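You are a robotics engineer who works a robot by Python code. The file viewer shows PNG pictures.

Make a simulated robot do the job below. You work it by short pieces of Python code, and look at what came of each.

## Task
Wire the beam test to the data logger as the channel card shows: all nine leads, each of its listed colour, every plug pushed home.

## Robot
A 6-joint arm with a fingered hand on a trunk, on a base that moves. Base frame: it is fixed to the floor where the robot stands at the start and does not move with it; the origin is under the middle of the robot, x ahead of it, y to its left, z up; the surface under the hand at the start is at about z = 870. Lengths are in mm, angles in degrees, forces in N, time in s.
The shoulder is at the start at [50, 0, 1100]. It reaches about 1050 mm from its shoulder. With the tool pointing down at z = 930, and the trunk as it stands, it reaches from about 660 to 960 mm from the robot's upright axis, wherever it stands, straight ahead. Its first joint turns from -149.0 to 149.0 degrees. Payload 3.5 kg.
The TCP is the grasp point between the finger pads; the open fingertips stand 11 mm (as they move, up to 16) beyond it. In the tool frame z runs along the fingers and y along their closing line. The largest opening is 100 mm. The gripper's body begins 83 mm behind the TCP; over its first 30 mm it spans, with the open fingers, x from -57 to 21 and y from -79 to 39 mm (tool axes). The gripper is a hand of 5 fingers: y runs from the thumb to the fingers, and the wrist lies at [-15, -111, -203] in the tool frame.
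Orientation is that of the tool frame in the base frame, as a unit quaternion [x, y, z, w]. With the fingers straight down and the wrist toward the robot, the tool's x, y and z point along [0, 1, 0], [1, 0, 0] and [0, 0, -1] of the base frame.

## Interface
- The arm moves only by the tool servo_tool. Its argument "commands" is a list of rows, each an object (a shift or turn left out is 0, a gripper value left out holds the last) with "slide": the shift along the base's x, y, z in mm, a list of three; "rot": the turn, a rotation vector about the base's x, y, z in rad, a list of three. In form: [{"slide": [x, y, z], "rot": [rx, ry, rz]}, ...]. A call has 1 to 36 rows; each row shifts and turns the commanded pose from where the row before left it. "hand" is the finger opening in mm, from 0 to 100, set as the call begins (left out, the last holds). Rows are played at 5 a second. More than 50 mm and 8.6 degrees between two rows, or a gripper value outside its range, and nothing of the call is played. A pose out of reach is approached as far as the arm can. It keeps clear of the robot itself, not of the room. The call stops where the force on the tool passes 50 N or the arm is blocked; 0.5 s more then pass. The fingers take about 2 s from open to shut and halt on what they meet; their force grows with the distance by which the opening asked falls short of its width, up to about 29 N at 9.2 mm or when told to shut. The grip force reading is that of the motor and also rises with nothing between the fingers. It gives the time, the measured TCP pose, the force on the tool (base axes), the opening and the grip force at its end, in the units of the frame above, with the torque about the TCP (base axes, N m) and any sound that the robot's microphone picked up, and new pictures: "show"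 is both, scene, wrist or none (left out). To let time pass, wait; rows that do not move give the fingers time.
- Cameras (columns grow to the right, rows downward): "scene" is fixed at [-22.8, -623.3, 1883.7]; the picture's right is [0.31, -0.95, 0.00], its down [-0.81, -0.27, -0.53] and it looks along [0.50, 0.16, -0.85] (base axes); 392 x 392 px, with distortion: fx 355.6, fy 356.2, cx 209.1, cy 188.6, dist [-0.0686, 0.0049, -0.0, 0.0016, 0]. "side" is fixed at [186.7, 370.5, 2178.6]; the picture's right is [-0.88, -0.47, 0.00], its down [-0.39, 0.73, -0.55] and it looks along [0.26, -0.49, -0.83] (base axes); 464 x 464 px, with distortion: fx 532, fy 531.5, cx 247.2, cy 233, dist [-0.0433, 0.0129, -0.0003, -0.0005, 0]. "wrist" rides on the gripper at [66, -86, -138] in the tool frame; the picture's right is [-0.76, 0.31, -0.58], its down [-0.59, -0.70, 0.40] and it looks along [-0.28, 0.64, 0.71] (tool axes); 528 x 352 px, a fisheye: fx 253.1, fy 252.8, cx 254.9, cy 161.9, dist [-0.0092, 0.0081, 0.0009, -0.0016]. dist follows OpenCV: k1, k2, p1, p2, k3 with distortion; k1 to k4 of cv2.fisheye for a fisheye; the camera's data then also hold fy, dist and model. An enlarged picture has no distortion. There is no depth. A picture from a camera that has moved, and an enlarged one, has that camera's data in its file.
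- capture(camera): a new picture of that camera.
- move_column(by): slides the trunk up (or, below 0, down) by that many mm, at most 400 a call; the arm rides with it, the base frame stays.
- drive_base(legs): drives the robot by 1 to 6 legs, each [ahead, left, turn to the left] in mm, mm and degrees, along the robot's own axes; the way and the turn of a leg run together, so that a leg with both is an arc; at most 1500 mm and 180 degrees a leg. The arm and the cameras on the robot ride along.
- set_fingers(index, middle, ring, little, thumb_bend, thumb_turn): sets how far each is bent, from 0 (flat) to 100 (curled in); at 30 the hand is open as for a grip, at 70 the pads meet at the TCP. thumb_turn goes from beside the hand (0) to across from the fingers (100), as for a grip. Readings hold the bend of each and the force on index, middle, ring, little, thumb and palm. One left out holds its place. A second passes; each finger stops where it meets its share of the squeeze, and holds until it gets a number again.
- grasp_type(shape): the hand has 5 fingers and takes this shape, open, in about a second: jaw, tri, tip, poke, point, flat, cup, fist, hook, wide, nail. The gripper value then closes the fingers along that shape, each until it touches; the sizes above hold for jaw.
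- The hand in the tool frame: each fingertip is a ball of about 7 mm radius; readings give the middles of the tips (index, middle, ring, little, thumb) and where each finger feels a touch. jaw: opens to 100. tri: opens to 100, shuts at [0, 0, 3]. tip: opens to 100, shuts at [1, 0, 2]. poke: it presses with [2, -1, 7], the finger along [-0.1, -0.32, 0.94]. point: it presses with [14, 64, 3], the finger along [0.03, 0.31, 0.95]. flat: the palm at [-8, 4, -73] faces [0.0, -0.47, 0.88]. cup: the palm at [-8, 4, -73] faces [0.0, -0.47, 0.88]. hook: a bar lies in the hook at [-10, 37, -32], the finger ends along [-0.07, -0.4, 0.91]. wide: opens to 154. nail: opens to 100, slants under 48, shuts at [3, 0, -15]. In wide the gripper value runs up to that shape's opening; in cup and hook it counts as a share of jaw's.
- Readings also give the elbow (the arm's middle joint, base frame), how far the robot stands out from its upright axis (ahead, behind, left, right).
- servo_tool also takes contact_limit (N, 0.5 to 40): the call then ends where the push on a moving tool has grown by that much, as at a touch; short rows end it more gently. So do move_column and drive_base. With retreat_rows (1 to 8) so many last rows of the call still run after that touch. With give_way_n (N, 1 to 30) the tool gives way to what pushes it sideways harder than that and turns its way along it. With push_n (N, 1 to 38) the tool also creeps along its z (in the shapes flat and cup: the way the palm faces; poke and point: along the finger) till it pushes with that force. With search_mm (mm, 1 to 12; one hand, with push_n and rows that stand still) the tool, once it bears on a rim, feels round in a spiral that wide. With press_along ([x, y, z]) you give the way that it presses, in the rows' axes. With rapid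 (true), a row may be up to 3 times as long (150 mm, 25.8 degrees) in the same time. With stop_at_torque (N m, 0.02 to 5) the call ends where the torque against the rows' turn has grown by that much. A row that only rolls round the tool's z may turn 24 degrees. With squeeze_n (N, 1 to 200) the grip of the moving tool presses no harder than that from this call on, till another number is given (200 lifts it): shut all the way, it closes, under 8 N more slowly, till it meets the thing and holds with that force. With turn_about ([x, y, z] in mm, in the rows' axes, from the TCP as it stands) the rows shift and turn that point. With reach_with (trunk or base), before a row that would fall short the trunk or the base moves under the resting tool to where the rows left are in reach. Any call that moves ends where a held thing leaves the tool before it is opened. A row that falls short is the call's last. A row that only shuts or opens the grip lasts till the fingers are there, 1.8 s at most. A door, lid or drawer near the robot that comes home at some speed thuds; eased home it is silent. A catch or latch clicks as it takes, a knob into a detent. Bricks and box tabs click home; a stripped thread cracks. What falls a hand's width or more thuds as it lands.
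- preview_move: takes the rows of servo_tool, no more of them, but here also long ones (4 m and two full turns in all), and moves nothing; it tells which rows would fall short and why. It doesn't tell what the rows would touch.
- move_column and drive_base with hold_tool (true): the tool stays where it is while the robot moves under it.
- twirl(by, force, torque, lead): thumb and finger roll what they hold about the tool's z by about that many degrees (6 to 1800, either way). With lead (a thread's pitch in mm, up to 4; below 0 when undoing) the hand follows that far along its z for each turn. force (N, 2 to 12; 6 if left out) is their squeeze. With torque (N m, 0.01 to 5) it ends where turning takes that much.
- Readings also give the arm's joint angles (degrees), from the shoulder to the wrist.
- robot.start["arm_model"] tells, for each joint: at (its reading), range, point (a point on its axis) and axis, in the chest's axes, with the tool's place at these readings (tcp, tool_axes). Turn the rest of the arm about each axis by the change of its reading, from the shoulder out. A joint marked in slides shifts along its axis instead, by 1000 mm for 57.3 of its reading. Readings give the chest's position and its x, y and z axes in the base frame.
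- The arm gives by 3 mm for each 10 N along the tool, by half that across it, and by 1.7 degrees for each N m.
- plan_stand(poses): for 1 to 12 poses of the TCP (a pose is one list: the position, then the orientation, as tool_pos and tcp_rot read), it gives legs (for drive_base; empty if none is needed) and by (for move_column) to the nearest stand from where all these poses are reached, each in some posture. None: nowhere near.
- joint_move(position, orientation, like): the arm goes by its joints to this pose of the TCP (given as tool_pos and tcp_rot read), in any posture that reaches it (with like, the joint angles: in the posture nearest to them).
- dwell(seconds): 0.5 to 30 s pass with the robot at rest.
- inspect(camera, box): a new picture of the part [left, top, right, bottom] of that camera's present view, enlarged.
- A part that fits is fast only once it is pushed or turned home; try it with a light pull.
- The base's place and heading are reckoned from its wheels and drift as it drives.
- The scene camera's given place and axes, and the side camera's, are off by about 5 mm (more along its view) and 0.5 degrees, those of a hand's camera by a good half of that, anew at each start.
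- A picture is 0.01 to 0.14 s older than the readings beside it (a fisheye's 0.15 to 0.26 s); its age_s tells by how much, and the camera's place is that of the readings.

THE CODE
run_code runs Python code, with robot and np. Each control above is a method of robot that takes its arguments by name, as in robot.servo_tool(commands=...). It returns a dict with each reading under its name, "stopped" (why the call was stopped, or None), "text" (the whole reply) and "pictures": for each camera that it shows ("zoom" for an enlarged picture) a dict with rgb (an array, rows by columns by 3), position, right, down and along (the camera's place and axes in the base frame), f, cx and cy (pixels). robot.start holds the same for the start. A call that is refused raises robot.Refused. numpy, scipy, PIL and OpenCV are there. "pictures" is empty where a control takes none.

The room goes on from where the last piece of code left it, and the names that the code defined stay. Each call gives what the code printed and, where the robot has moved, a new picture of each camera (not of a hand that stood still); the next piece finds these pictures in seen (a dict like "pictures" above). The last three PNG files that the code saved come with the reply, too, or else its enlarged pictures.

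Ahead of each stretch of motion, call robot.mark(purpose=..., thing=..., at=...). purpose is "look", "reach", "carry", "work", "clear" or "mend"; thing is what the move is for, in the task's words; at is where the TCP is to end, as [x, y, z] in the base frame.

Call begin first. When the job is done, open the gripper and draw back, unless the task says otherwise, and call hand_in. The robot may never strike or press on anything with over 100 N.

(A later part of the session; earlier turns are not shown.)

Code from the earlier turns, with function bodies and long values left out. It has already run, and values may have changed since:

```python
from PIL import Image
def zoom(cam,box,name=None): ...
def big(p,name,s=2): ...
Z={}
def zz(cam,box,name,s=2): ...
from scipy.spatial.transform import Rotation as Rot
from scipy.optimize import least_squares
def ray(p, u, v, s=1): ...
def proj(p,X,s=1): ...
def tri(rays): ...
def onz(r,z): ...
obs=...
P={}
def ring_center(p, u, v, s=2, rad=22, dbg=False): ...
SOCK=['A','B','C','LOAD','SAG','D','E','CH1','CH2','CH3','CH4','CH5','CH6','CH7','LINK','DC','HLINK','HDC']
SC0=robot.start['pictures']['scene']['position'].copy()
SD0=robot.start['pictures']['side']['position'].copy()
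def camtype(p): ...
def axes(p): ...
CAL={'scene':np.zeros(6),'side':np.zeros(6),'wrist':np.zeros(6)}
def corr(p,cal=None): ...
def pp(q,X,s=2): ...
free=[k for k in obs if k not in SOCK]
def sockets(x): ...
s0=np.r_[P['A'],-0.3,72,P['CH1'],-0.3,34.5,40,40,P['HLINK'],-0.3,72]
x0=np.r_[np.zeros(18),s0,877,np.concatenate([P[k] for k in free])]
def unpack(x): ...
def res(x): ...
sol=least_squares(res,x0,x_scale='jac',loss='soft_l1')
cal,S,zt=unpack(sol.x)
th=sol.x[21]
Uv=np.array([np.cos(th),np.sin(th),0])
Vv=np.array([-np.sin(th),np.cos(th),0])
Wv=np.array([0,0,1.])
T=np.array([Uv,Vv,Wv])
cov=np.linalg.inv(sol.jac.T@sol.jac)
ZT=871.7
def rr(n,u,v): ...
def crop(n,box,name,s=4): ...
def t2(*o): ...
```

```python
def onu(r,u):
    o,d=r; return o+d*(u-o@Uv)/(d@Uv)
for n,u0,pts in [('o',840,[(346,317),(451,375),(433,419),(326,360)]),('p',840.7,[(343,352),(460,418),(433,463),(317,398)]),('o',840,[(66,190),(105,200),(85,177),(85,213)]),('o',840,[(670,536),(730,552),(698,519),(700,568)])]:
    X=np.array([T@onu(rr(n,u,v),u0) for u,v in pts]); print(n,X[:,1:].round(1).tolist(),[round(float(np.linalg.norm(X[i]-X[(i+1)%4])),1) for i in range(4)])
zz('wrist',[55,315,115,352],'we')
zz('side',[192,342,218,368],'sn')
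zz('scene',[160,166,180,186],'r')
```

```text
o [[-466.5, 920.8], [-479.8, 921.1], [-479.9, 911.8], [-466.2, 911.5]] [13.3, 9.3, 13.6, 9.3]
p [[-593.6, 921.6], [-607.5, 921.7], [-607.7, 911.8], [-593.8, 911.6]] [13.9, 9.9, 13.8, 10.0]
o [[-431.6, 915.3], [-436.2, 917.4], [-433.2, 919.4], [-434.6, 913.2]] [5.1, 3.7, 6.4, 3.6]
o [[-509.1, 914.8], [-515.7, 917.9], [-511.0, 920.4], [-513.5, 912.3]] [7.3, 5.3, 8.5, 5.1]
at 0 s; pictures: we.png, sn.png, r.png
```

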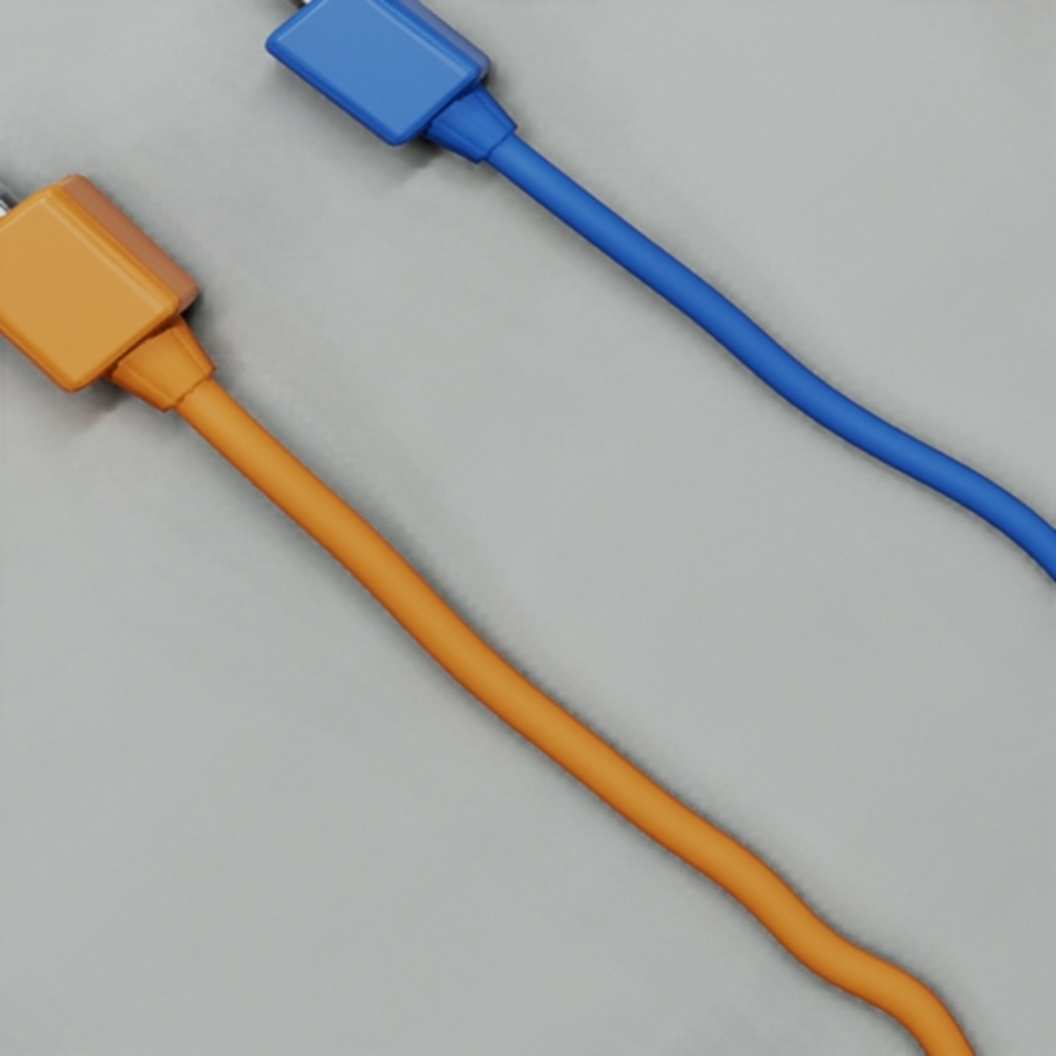

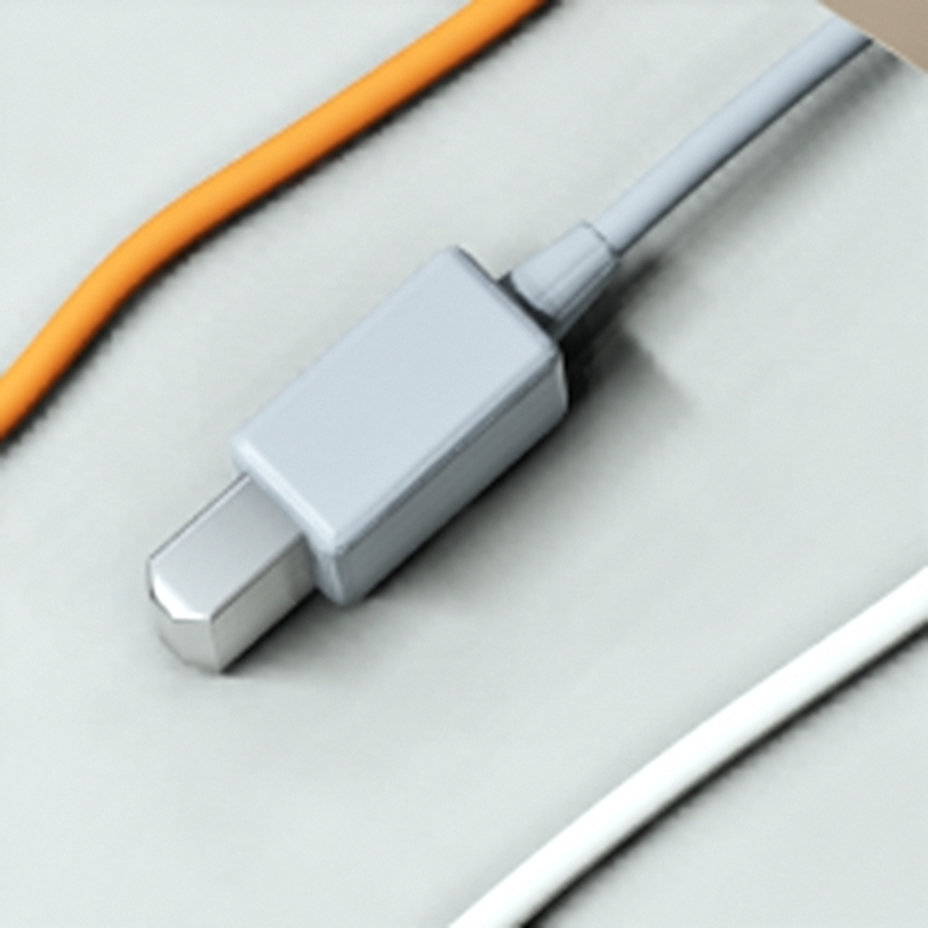

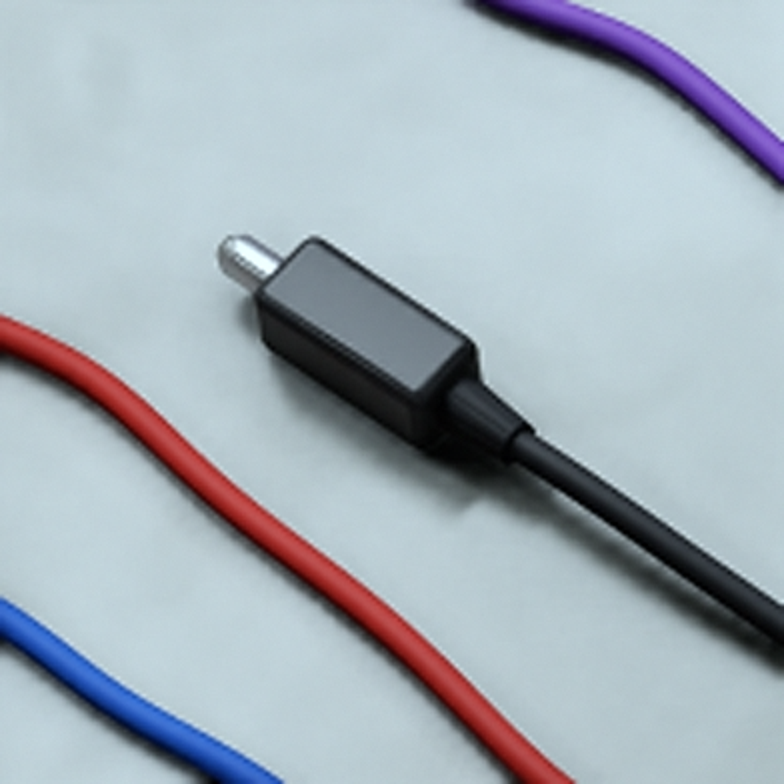

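```python
AM=robot.start['arm_model']
at=np.array(AM['at']);pt=np.array(AM['point']);ax=np.array(AM['axis']);rng=np.array(AM['range'])
R0=np.array(AM['tool_axes']).T; p0=np.array(AM['tcp'])
ACT=[0,1,3,4,5,6]
def fk(q,upto=7,p=None):
    R=R0.copy(); p=p0.copy() if p is None else np.array(p,float)
    for i in reversed(range(upto)):
        if i==2: continue
        d=q[i]-at[i]
        if AM['slides'][i]: p=p+ax[i]*d*1000/57.3
        else:
            M=Rot.from_rotvec(ax[i]/np.linalg.norm(ax[i])*np.radians(d)).as_matrix()
            p=pt[i]+M@(p-pt[i]); R=M@R
    return p,R
def ik(p,R,base=(0,0,0),zc=1100,q0=None):
    Rb=Rot.from_euler('z',base[2],degrees=True).as_matrix()
    pc=Rb.T@(np.array(p)-[base[0],base[1],zc]); Rc=Rb.T@R
    q=at.copy() if q0 is None else np.array(q0,float)
    def f(x):
        qq=q.copy();qq[ACT]=x; a,B=fk(qq)
        return np.r_[(a-pc)/100,Rot.from_matrix(B@Rc.T).as_rotvec()]
    s=least_squares(f,q[ACT]); q[ACT]=s.x
    return q,s.cost
def margin(q):
    m=np.minimum(q-rng[:,0],rng[:,1]-q)[ACT]; m[2]*=17.45/5  # 5 mm ~ 1 unit
    return m.min()
def W(u,v,h): return T.T@np.array([u,v,ZT+h])
def tv(X): Y=T@np.array(X); Y[2]-=ZT; return Y
def grip(head,t=25,roll=0,kind='A'):
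    # head: heading of the pin in the table frame (deg); t: lean back; roll: + leans hand to the right of the pin
    f=T.T@np.array([np.cos(np.radians(head)),np.sin(np.radians(head)),0]); up=Wv
    up=Rot.from_rotvec(f*np.radians(roll)).apply(up)
    c,s=np.cos(np.radians(t)),np.sin(np.radians(t))
    z=s*f-c*up; x=c*f+s*up
    if kind=='B': x=-x
    return np.array([x,np.cross(z,x),z]).T
PL={'green':(812,320),'yellow':(741,249),'purple':(689,292),'red':(623,259),'blue':(548,318),'orange':(516,319),'white':(456,249)}
PR={'green':(806,-595),'yellow':(768,-667),'purple':(688,-623),'red':(592,-651),'blue':(626,-592),'orange':(529,-597),'white':(441,-667),'black':(640,-465),'grey':(493,-254)}
RIG={'green':'E','yellow':'LOAD','purple':'C','red':'D','blue':'A','orange':'B','white':'SAG'}
LOG={'green':'CH4','yellow':'CH3','purple':'CH7','red':'CH1','blue':'CH2','orange':'CH6','white':'CH5','black':'DC','grey':'LINK'}
for zc in (1100,1215):
  print(zc)
  for c in PL:
    q,e=ik(W(*PL[c],8),grip(90),zc=zc); q2,e2=ik(S[RIG[c]]-Uv*16,grip(0),zc=zc)
    print(c,q[ACT].round(0),round(margin(q),1),q2[ACT].round(0),round(margin(q2),1))
```

```text
1100
green [  1.  86.  12.  12. -44.  21.] 25.2 [ 20.  90.  12. -39. -69. 104.] 25.2
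yellow [  5.  86.   7.  16. -45.  14.] 23.7 [  3.  90.  13. -43. -80. 118.] 20.1
purple [ -0.  86.   5.  11. -43.  22.] 16.0 [ -3.  90.  15. -43. -84. 122.] 15.6
red [  1.  85.   0.  12. -43.  20.] 1.5 [ 14.  90.  12. -41. -72. 109.] 25.0
blue [-10.  84.  -2.   2. -41.  35.] -7.8 [-13.  90.  18. -44. -91. 129.] 2.9
orange [-12.  84.  -4.  -1. -40.  39.] -13.3 [ -8.  90.  16. -44. -87. 126.] 9.8
white [ -6.  83.  -9.   5. -39.  30.] -30.3 [  8.  90.  12. -42. -76. 114.] 23.3
1215
green [  1.  77.  13.  14. -35.  17.] 21.9 [ 20.  80.  12. -42. -61. 111.] 23.1
yellow [  5.  75.   8.  20. -34.   9.] 27.5 [  3.  80.  14. -44. -74. 125.] 18.1
purple [ -0.  74.   6.  14. -32.  18.] 20.1 [ -3.  81.  15. -44. -78. 128.] 13.6
red [  1.  72.   2.  17. -30.  15.] 6.1 [ 14.  80.  12. -43. -65. 116.] 22.9
blue [-10.  70.  -1.   2. -27.  34.] -2.7 [-13.  81.  19. -44. -85. 135.] 1.1
orange [-12.  69.  -2.  -1. -25.  39.] -7.9 [ -8.  81.  17. -44. -81. 132.] 7.9
white [ -6.  64.  -7.   9. -21.  25.] -23.6 [  8.  80.  13. -44. -70. 120.] 21.2
at 0 s; pictures: none, as the robot has not moved
```

```python
WC_T=R0.T@(pt[5]-p0); print('wrist centre in tool',WC_T)
AX_T=R0.T@ax[6]; print(AX_T)
SH=pt[1]
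def quick(p,R,sh):
    w=p+R@WC_T; d=w-sh; L=np.linalg.norm(d); a=np.degrees(np.arccos((R@AX_T)@d/L))
    return L,a
print(np.linalg.norm(pt[5]-SH)-at[3]*17.45, np.linalg.norm(pt[5]-SH)+(19-at[3])*17.45)
def score(p,R,sh):
    L,a=quick(p,R,sh); return min(L-480,811-L,(115-a)*5)
def best(opts,sh): return max(score(p,R,sh) for p,R in opts)
tasks={}
for c in PL:
    tasks[c+'L']=[(W(*PL[c],8),grip(90))]
    tasks[RIG[c]]=[(S[RIG[c]]-Uv*16,grip(0,25,r)) for r in (0,15,30)]
for c in PR:
    tasks[c+'R']=[(W(*PR[c],8),grip(-90,45,0,'B') if c in('green','yellow') else grip(-90))]
    tasks[LOG[c]]=[(S[LOG[c]]-Uv*16,grip(0,45,0,'B') if c in('green','yellow') else grip(0))]
tasks['HDC']=[(S['HDC']-Uv*16,grip(0))];tasks['HLINK']=[(S['HLINK']-Uv*16,grip(0))]
def search(keys):
    out=[]
    for u in range(-100,111,10):
        for v in range(-900,700,10):
            for z in (1100,1200):
                sh=W(u,v,z-ZT); out.append((min(best(tasks[k],sh) for k in keys),u,v,z))
    out.sort(reverse=True); return [tuple(np.round(o).tolist()) for o in out[:4]]
L=lambda cs:[c+'L' for c in cs]+[RIG[c] for c in cs]
Rr=lambda cs:[c+'R' for c in cs]+[LOG[c] for c in cs]
print('allL',search(L(list(PL))))
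print('6L',search(L(list(PL)[:6])))
print('5L',search(L(list(PL)[:5])))
print('last3',search(L(list(PL)[4:])))
print('allR',search(Rr(list(PR))+['HDC','HLINK']))
print('allR+white',search(Rr(list(PR))+['HDC','HLINK']+L(['white'])))
print('allR+white+orange',search(Rr(list(PR))+['HDC','HLINK']+L(['white','orange'])))
```

```text
wrist centre in tool [ -15.05 -111.2  -202.96]
[-0.   0.6  0.8]
480.0113121915482 811.5613121915482
allL [(-19.0, 110.0, -220.0, 1200.0), (-22.0, 100.0, -210.0, 1200.0), (-23.0, 110.0, -230.0, 1200.0), (-24.0, 100.0, -220.0, 1200.0)]
6L [(21.0, 110.0, -160.0, 1200.0), (20.0, 100.0, -150.0, 1200.0), (18.0, 90.0, -140.0, 1200.0), (16.0, 110.0, -170.0, 1200.0)]
5L [(28.0, 110.0, -150.0, 1200.0), (26.0, 110.0, -140.0, 1200.0), (26.0, 100.0, -140.0, 1200.0), (26.0, 80.0, -110.0, 1200.0)]
last3 [(22.0, 110.0, 600.0, 1200.0), (20.0, 100.0, 590.0, 1200.0), (20.0, 110.0, 610.0, 1200.0), (19.0, 90.0, 580.0, 1200.0)]
allR [(14.0, 110.0, -150.0, 1200.0), (13.0, 110.0, -160.0, 1200.0), (11.0, 110.0, -170.0, 1200.0), (10.0, 100.0, -160.0, 1200.0)]
allR+white [(-2.0, 90.0, -230.0, 1200.0), (-3.0, 100.0, -240.0, 1200.0), (-3.0, 70.0, -220.0, 1200.0), (-3.0, 110.0, -250.0, 1200.0)]
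allR+white+orange [(-2.0, 90.0, -230.0, 1200.0), (-3.0, 100.0, -240.0, 1200.0), (-3.0, 70.0, -220.0, 1200.0), (-3.0, 110.0, -250.0, 1200.0)]
at 0 s; pictures: none, as the robot has not moved
```

```python
def basefor(u,v,hd=0):
    s=W(u,v,0); return (s[0]-50.5*np.cos(np.radians(hd)),s[1]-50.5*np.sin(np.radians(hd)),hd)
def ikbest(p,R,b,zc):
    out=[]
    for q0 in ([0,85,0,10,0,-60,0],[0,85,0,10,-40,-80,110],[20,85,0,10,-20,-110,160],[20,85,0,10,40,-80,-110]):
        q,e=ik(p,R,b,zc,q0)
        if e<1e-6 and q[5]<0: q[[4,6]]=(q[[4,6]]+180)%360-180; return q
    return q*np.nan
for (u,v) in [(105,-155),(105,-260)]:
  b=basefor(u,v); print(b)
  for k,o in tasks.items():
    ms=[ikbest(p,R,b,1200) for p,R in o]
    print(k,[ (m[ACT].round(0).tolist(),round(float(margin(m)),1)) for m in ms])
```

```text
(np.float64(1.1423153802605412), np.float64(-179.95296958418248), 0)
greenL [([-14.0, 79.0, 14.0, -4.0, -35.0, 43.0], 18.5)]
E [([5.0, 81.0, 10.0, -44.0, -72.0, 122.0], 31.7), ([9.0, 83.0, 9.0, -28.0, -67.0, 117.0], 32.1), ([14.0, 83.0, 9.0, -12.0, -64.0, 111.0], 30.7)]
yellowL [([-12.0, 77.0, 8.0, -1.0, -33.0, 39.0], 28.7)]
LOAD [([-12.0, 82.0, 14.0, -44.0, -84.0, 134.0], 15.9), ([-8.0, 83.0, 13.0, -31.0, -77.0, 133.0], 21.1), ([-4.0, 84.0, 12.0, -17.0, -69.0, 130.0], 25.7)]
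purpleL [([-18.0, 76.0, 7.0, -9.0, -33.0, 50.0], 24.9)]
C [([-17.0, 82.0, 17.0, -43.0, -88.0, 137.0], 8.2), ([-13.0, 84.0, 15.0, -31.0, -80.0, 137.0], 14.2), ([-10.0, 84.0, 13.0, -18.0, -71.0, 136.0], 19.7)]
redL [([-20.0, 74.0, 3.0, -11.0, -32.0, 54.0], 10.8)]
D [([-1.0, 81.0, 11.0, -44.0, -76.0, 127.0], 27.8), ([3.0, 83.0, 10.0, -30.0, -71.0, 123.0], 31.3), ([8.0, 83.0, 9.0, -14.0, -66.0, 118.0], 32.5)]
blueL [([-30.0, 74.0, 2.0, -24.0, -34.0, 72.0], 8.0)]
A [([-25.0, 83.0, 22.0, -42.0, -94.0, 142.0], -9.7), ([-22.0, 84.0, 20.0, -31.0, -85.0, 144.0], -2.7), ([-19.0, 85.0, 18.0, -20.0, -75.0, 145.0], 4.2)]
orangeL [([-33.0, 73.0, 1.0, -27.0, -35.0, 77.0], 4.2)]
B [([-21.0, 83.0, 19.0, -43.0, -91.0, 140.0], -0.3), ([-18.0, 84.0, 17.0, -31.0, -82.0, 141.0], 6.2), ([-15.0, 84.0, 15.0, -19.0, -73.0, 140.0], 12.4)]
whiteL [([-34.0, 70.0, -4.0, -30.0, -32.0, 81.0], -13.3)]
SAG [([-7.0, 81.0, 13.0, -44.0, -81.0, 131.0], 22.4), ([-3.0, 83.0, 11.0, -31.0, -74.0, 128.0], 26.9), ([2.0, 84.0, 10.0, -16.0, -68.0, 124.0], 30.5)]
greenR [([46.0, 76.0, 12.0, -32.0, -25.0, -20.0], 25.3)]
CH4 [([44.0, 79.0, 11.0, 57.0, -70.0, -149.0], 23.2)]
yellowR [([53.0, 76.0, 12.0, -20.0, -22.0, -36.0], 24.5)]
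CH3 [([41.0, 79.0, 10.0, 57.0, -67.0, -147.0], 24.5)]
purpleR [([46.0, 80.0, 18.0, -37.0, -104.0, 159.0], 2.6)]
CH7 [([33.0, 81.0, 10.0, -38.0, -54.0, 99.0], 32.3)]
redR [([52.0, 79.0, 14.0, -39.0, -100.0, 156.0], 15.3)]
CH1 [([15.0, 80.0, 9.0, -43.0, -65.0, 115.0], 29.9)]
blueR [([46.0, 79.0, 14.0, -37.0, -103.0, 160.0], 12.1)]
CH2 [([18.0, 80.0, 8.0, -43.0, -63.0, 113.0], 29.7)]
orangeR [([51.0, 77.0, 10.0, -38.0, -99.0, 157.0], 14.9)]
CH6 [([30.0, 81.0, 9.0, -39.0, -55.0, 102.0], 32.4)]
whiteR [([61.0, 77.0, 8.0, -41.0, -92.0, 150.0], 22.1)]
CH5 [([27.0, 80.0, 9.0, -40.0, -57.0, 105.0], 31.2)]
blackR [([36.0, 78.0, 12.0, -32.0, -108.0, 169.0], 3.4)]
DC [([40.0, 81.0, 11.0, -35.0, -50.0, 92.0], 27.4)]
greyR [([18.0, 74.0, 2.0, -21.0, -112.0, -173.0], -0.7)]
LINK [([37.0, 81.0, 10.0, -36.0, -52.0, 96.0], 30.1)]
HDC [([51.0, 82.0, 15.0, -27.0, -45.0, 78.0], 12.8)]
HLINK [([46.0, 82.0, 13.0, -30.0, -47.0, 84.0], 19.9)]
(np.float64(-31.48258638441482), np.float64(-279.75585423610664), 0)
greenL [([-21.0, 79.0, 17.0, -11.0, -37.0, 54.0], 6.5)]
E [([-4.0, 81.0, 12.0, -44.0, -78.0, 128.0], 25.5), ([0.0, 83.0, 11.0, -30.0, -72.0, 126.0], 29.5), ([5.0, 84.0, 10.0, -15.0, -67.0, 121.0], 32.5)]
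yellowL [([-20.0, 78.0, 12.0, -11.0, -35.0, 53.0], 26.1)]
LOAD [([-18.0, 82.0, 18.0, -43.0, -89.0, 138.0], 4.4), ([-15.0, 84.0, 16.0, -31.0, -81.0, 139.0], 10.7), ([-12.0, 84.0, 14.0, -19.0, -72.0, 138.0], 16.5)]
purpleL [([-26.0, 78.0, 11.0, -17.0, -36.0, 62.0], 28.2)]
C [([-23.0, 83.0, 20.0, -43.0, -92.0, 141.0], -4.5), ([-20.0, 84.0, 18.0, -31.0, -84.0, 143.0], 2.3), ([-17.0, 85.0, 16.0, -20.0, -74.0, 142.0], 8.8)]
redL [([-28.0, 76.0, 7.0, -20.0, -36.0, 66.0], 24.4)]
D [([-9.0, 82.0, 13.0, -44.0, -82.0, 132.0], 19.6), ([-5.0, 83.0, 12.0, -31.0, -75.0, 131.0], 24.4), ([-1.0, 84.0, 11.0, -16.0, -68.0, 127.0], 28.5)]
blueL [([-37.0, 76.0, 7.0, -29.0, -39.0, 80.0], 24.0)]
A [([-29.0, 84.0, 26.0, -41.0, -98.0, 145.0], -24.5), ([-27.0, 85.0, 24.0, -31.0, -88.0, 149.0], -16.8), ([-25.0, 85.0, 22.0, -21.0, -77.0, 150.0], -9.2)]
orangeL [([-40.0, 76.0, 6.0, -31.0, -40.0, 84.0], 20.8)]
B [([-26.0, 83.0, 23.0, -42.0, -95.0, 143.0], -14.2), ([-24.0, 84.0, 21.0, -31.0, -86.0, 146.0], -6.9), ([-21.0, 85.0, 19.0, -20.0, -76.0, 146.0], 0.2)]
whiteL [([-42.0, 73.0, 1.0, -34.0, -39.0, 88.0], 3.2)]
SAG [([-14.0, 82.0, 15.0, -44.0, -86.0, 135.0], 12.5), ([-11.0, 83.0, 14.0, -31.0, -78.0, 135.0], 18.1), ([-7.0, 84.0, 12.0, -18.0, -70.0, 133.0], 23.1)]
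greenR [([37.0, 75.0, 9.0, -44.0, -29.0, -5.0], 33.0)]
CH4 [([35.0, 78.0, 8.0, 57.0, -62.0, -144.0], 27.7)]
yellowR [([44.0, 75.0, 9.0, -35.0, -24.0, -17.0], 31.5)]
CH3 [([32.0, 78.0, 8.0, 57.0, -59.0, -143.0], 27.6)]
purpleR [([39.0, 79.0, 16.0, -34.0, -107.0, 166.0], 6.3)]
CH7 [([24.0, 80.0, 9.0, -41.0, -59.0, 108.0], 30.3)]
redR [([44.0, 78.0, 11.0, -36.0, -103.0, 162.0], 9.9)]
CH1 [([5.0, 81.0, 9.0, -44.0, -72.0, 122.0], 32.9)]
blueR [([38.0, 78.0, 12.0, -33.0, -107.0, 167.0], 5.1)]
CH2 [([8.0, 81.0, 9.0, -44.0, -70.0, 120.0], 31.5)]
orangeR [([42.0, 76.0, 7.0, -35.0, -103.0, 165.0], 7.3)]
CH6 [([21.0, 80.0, 9.0, -42.0, -61.0, 110.0], 29.8)]
whiteR [([53.0, 75.0, 5.0, -39.0, -96.0, 157.0], 15.0)]
CH5 [([18.0, 80.0, 8.0, -43.0, -63.0, 113.0], 29.7)]
blackR [([27.0, 78.0, 11.0, -28.0, -112.0, 177.0], -4.8)]
DC [([31.0, 81.0, 9.0, -39.0, -55.0, 101.0], 32.7)]
greyR [([6.0, 74.0, 3.0, -13.0, -116.0, -161.0], -1.1)]
LINK [([27.0, 80.0, 9.0, -40.0, -57.0, 105.0], 31.3)]
HDC [([44.0, 81.0, 12.0, -32.0, -48.0, 87.0], 23.0)]
HLINK [([38.0, 81.0, 11.0, -35.0, -51.0, 94.0], 28.5)]
at 0 s; pictures: none, as the robot has not moved
```

```python
from scipy.spatial.transform import Slerp
print('table FL',tv(onz(rr('k',47,364),ZT)))
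ST={'r':robot.start}
def upd(r,quiet=False):
    ST['r']=r
    if not quiet:
        p=np.array(r['tool_pos']); 
        print('t',r['time_s'],'stop',r['stopped'],'uvh',tv(p).round(1),'F',(T@np.array(r['force'])).round(1),'open',r['opening'],'grip',r['gripper_force'],'q',np.round(r['joint angles']).tolist(),'chest',r['chest position'][2])
        for l in r['text'].split('\n'):
            if 'sound' in l or 'click' in l or 'short' in l or 'felt' in l: print('  >>',l)
    return r
def cur():
    r=ST['r']; return np.array(r['tool_pos'],float),Rot.from_quat(r['tcp_rot']).as_matrix()
def plan(way,v=45,rad=40,start=None,ease=True):
    p,R=start or cur()
    Ps=[p]+[np.array(w[0],float) for w in way]; Rs=[R]+[w[1] for w in way]
    n=len(Ps); sl=Slerp(np.arange(n),Rot.from_matrix(np.array(Rs)))
    Q=np.c_[np.array(Ps),np.arange(n)]
    pts=[Q[0]]
    for i in range(1,n-1):
        a=np.linalg.norm(Ps[i]-Ps[i-1])+1e-6;b=np.linalg.norm(Ps[i+1]-Ps[i])+1e-6
        A=Q[i]+(Q[i-1]-Q[i])*min(rad/a,0.5);B=Q[i]+(Q[i+1]-Q[i])*min(rad/b,0.5)
        last=pts[-1]
        pts+=[last+(A-last)*s for s in np.linspace(0,1,30)[1:]]
        pts+=[(1-s)**2*A+2*s*(1-s)*Q[i]+s*s*B for s in np.linspace(0,1,30)[1:]]
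    last=pts[-1]; pts+=[last+(Q[-1]-last)*s for s in np.linspace(0,1,30)[1:]]
    pts=np.array(pts); Rr_=sl(np.clip(pts[:,3],0,n-1))
    ds=np.maximum(np.linalg.norm(np.diff(pts[:,:3],axis=0),axis=1),np.degrees((Rr_[1:]*Rr_[:-1].inv()).magnitude())*6.0)+1e-9
    s=np.r_[0,np.cumsum(ds)]; Lg=s[-1]
    m=1
    while True:
        w=np.array([min(1,(i+1)/2.5,(m-i)/3.0) for i in range(m)]) if ease else np.ones(m)
        if w.sum()*v>=Lg: break
        m+=1
    ss=np.r_[0,np.cumsum(w)]/w.sum()*Lg
    X=np.array([np.interp(ss,s,pts[:,k]) for k in range(4)]).T; RR=sl(np.clip(X[:,3],0,n-1))
    rows=[{'slide':(X[i+1,:3]-X[i,:3]).tolist(),'rot':(RR[i+1]*RR[i].inv()).as_rotvec().tolist()} for i in range(m)]
    return rows
def go(way,v=45,rad=40,tail=0,ease=True,**kw):
    rows=plan(way,v,rad,ease=ease)+[{'slide':[0,0,0]}]*tail
    while len(rows)>36:
        r=upd(robot.servo_tool(commands=rows[:30],**kw)); rows=rows[30:]
        if r['stopped']: return r
    r=upd(robot.servo_tool(commands=rows,**kw))
    p,R=cur(); print('   err',(T@(p-way[-1][0])).round(1),np.degrees(T@Rot.from_matrix(R@way[-1][1].T).as_rotvec()).round(2))
    return r
robot.mark(purpose='reach',thing='green lead, left plug',at=W(812,320,8).tolist())
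r=upd(robot.grasp_type(shape='tip')); print(r['text'])
r=upd(robot.drive_base(legs=[[0,-180,0]])); print(r['text'])
r=upd(robot.move_column(by=100,hold_tool=True)); print(r['text'])
```

```text
table FL [414.63 374.13   0.  ]
t 0.9 stop None uvh [724.1 265.4 298.9] F [ 0.1  0.9 -0.5] open 99.6 grip 0.1 q [-1.0, 114.0, 0.0, 11.0, -1.0, -77.0, 1.0] chest 1099.7
time_s: 0.9
tool_pos: [770.7, 27.3, 1170.6]
tcp_rot: [0.707, 0.707, 0.0, 0.002]
force: [0.4, 0.8, -0.5]
moment: [0.0, 0.02, -0.02]
opening: 99.6
gripper_force: 0.1
shape: tip
bend: [30.0, 89.0, 90.0, 92.0, 29.0, 98.0]
finger forces: [0.0, 0.1, 0.0, 0.1, 0.1, 0.0]
fingertips: [[0.9, 54.9, 0.1], [-8.2, -11.0, -29.5], [-24.4, -16.2, -35.9], [-34.9, -13.2, -41.8], [0.2, -57.6, 2.8]]
joint angles: [-1.2, 114.1, 0.0, 10.8, -0.8, -77.1, 1.1]
elbow: [567.1, 9.6, 1333.0]
trunk travel left (down, up): [-595.0, 115.0]
robot x, y, heading: [0.8, 0.9, 0.1]
stands out: [835.0, 310.0, 310.0, 310.0]
chest position: [-0.9, 0.8, 1099.7]
chest axes: [[1.0, 0.0, 0.0005], [0.0, 1.0, -0.0007], [-0.0005, 0.0007, 1.0]]
t 2.7 stop None uvh [778.5 101.3 299. ] F [-0.4 -0.1  0.1] open 99.6 grip 0.1 q [-1.0, 114.0, 0.0, 11.0, -1.0, -77.0, 1.0] chest 1099.7
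time_s: 2.7
tool_pos: [771.4, -145.6, 1170.7]
tcp_rot: [0.707, 0.707, 0.0, 0.002]
force: [-0.4, 0.0, 0.1]
moment: [0.01, 0.02, -0.02]
opening: 99.6
gripper_force: 0.1
shape: tip
bend: [30.0, 91.0, 93.0, 96.0, 29.0, 98.0]
finger forces: [0.0, 0.1, 0.0, 0.0, 0.0, 0.0]
fingertips: [[0.9, 54.9, 0.1], [-7.7, -13.0, -32.5], [-23.5, -17.6, -39.8], [-32.5, -15.0, -49.3], [0.2, -57.6, 2.8]]
joint angles: [-1.2, 114.1, 0.0, 10.8, -0.7, -77.1, 1.1]
elbow: [568.9, -163.4, 1333.0]
trunk travel left (down, up): [-595.0, 115.0]
robot x, y, heading: [1.0, -171.7, 0.3]
stands out: [835.0, 310.0, 310.0, 310.0]
chest position: [-1.1, -173.0, 1099.7]
chest axes: [[1.0, -0.0002, 0.0005], [0.0002, 1.0, -0.0005], [-0.0005, 0.0005, 1.0]]
t 4.8 stop None uvh [777.6 101.6 298.8] F [-0.1  0.1  0.3] open 99.6 grip 0.1 q [-1.0, 106.0, 0.0, 9.0, -1.0, -69.0, 1.0] chest 1197.7
time_s: 4.8
tool_pos: [770.7, -145.0, 1170.5]
tcp_rot: [0.707, 0.707, 0.0, 0.002]
force: [-0.1, 0.1, 0.3]
moment: [-0.02, -0.01, 0.02]
opening: 99.6
gripper_force: 0.1
shape: tip
bend: [30.0, 91.0, 93.0, 96.0, 29.0, 98.0]
finger forces: [0.0, 0.1, 0.1, 0.1, 0.0, 0.0]
fingertips: [[0.9, 54.9, 0.1], [-7.7, -13.0, -32.5], [-23.5, -17.6, -39.8], [-32.5, -15.0, -49.3], [0.2, -57.6, 2.8]]
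joint angles: [-1.1, 106.1, 0.0, 8.9, -0.8, -69.0, 1.2]
elbow: [563.1, -164.4, 1344.3]
trunk travel left (down, up): [-695.0, 15.0]
robot x, y, heading: [1.0, -171.2, 0.3]
stands out: [835.0, 310.0, 310.0, 310.0]
chest position: [-0.2, -172.9, 1197.7]
chest axes: [[1.0, -0.0002, 0.0005], [0.0002, 1.0, -0.0007], [-0.0005, 0.0007, 1.0]]
at 5 s; pictures: scene, wrist, side
```

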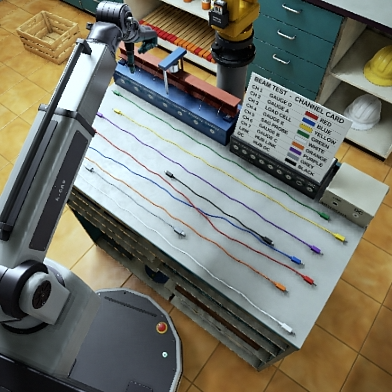

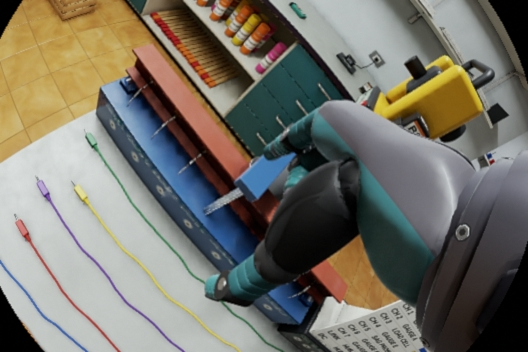

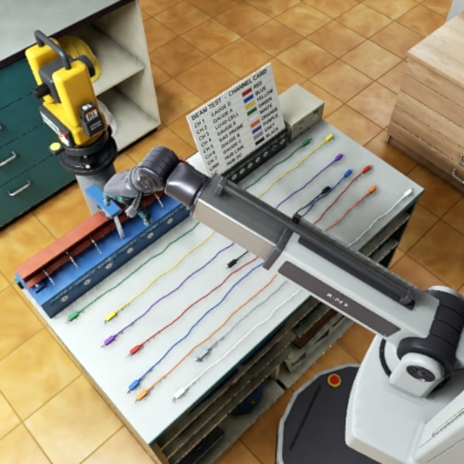

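```python
def look(cam,X,half_mm,name=None,s=2,minpx=None):
    p=robot.capture(camera=cam)['pictures'][cam]; q=corr(p)
    uv=proj(q,X); d=np.linalg.norm(np.array(X)-q['position']); h=max(half_mm/d*p['f'],minpx or 4)
    H,Wd=p['rgb'].shape[:2]
    box=[int(max(uv[0]-h,0)),int(max(uv[1]-h,0)),int(min(uv[0]+h+1,Wd)),int(min(uv[1]+h+1,H))]
    z=zoom(cam,box)
    if name: Z[name]=z; big(z,name+'.png',s)
    return z
look('wrist',S['B'],130,'w1a');look('wrist',S['SAG'],130,'w1b')
p,R=cur()
look('scene',p+R@[0,0,-50],110,'h1')
```

```text
at 5 s; pictures: w1a.png, w1b.png, h1.png
```

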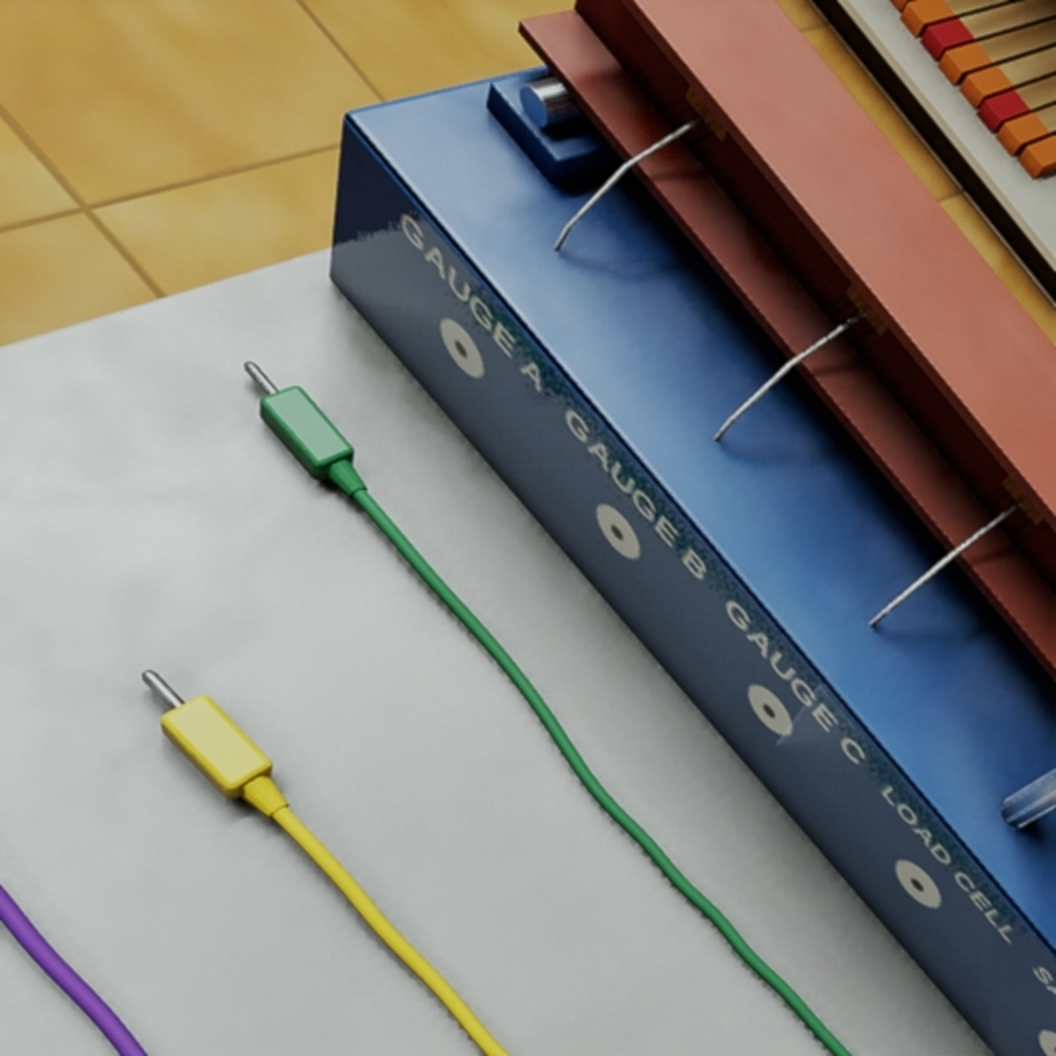

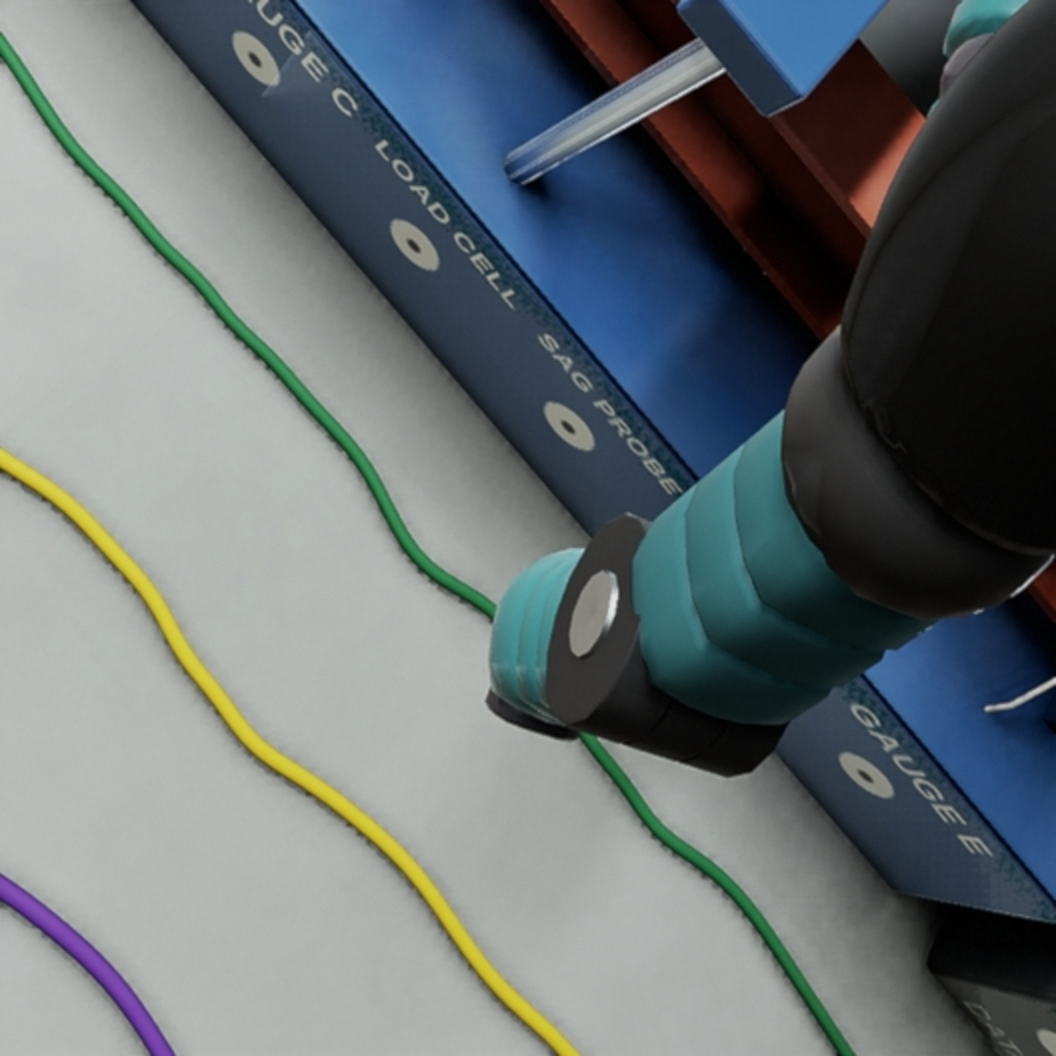

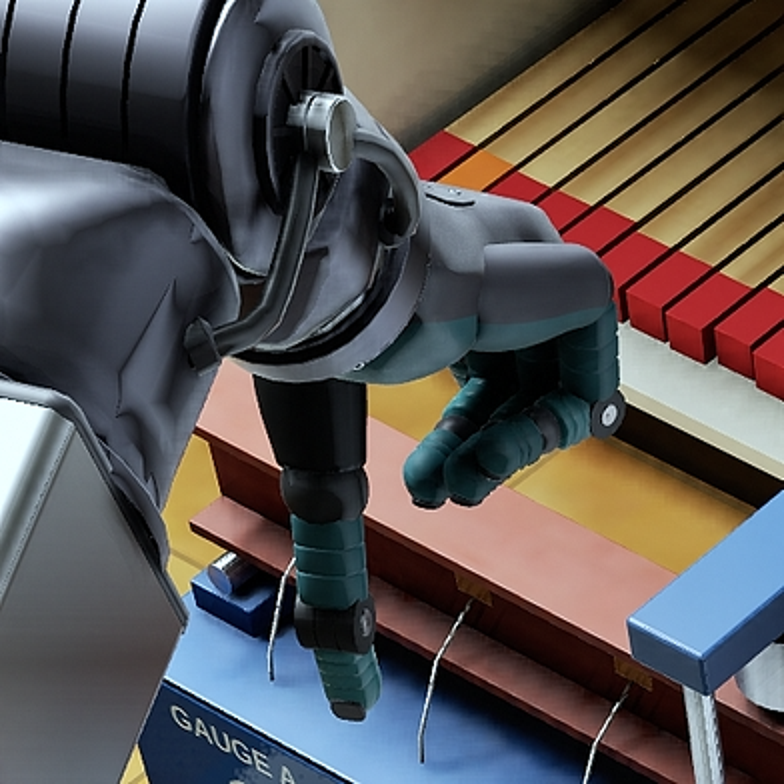

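```python
look('side',p+R@[0,0,-50],110,'h2')
look('wrist',S['CH2'],100,'w1c')
look('wrist',p,70,'w1d')
```

```text
at 5 s; pictures: h2.png, w1c.png, w1d.png
```

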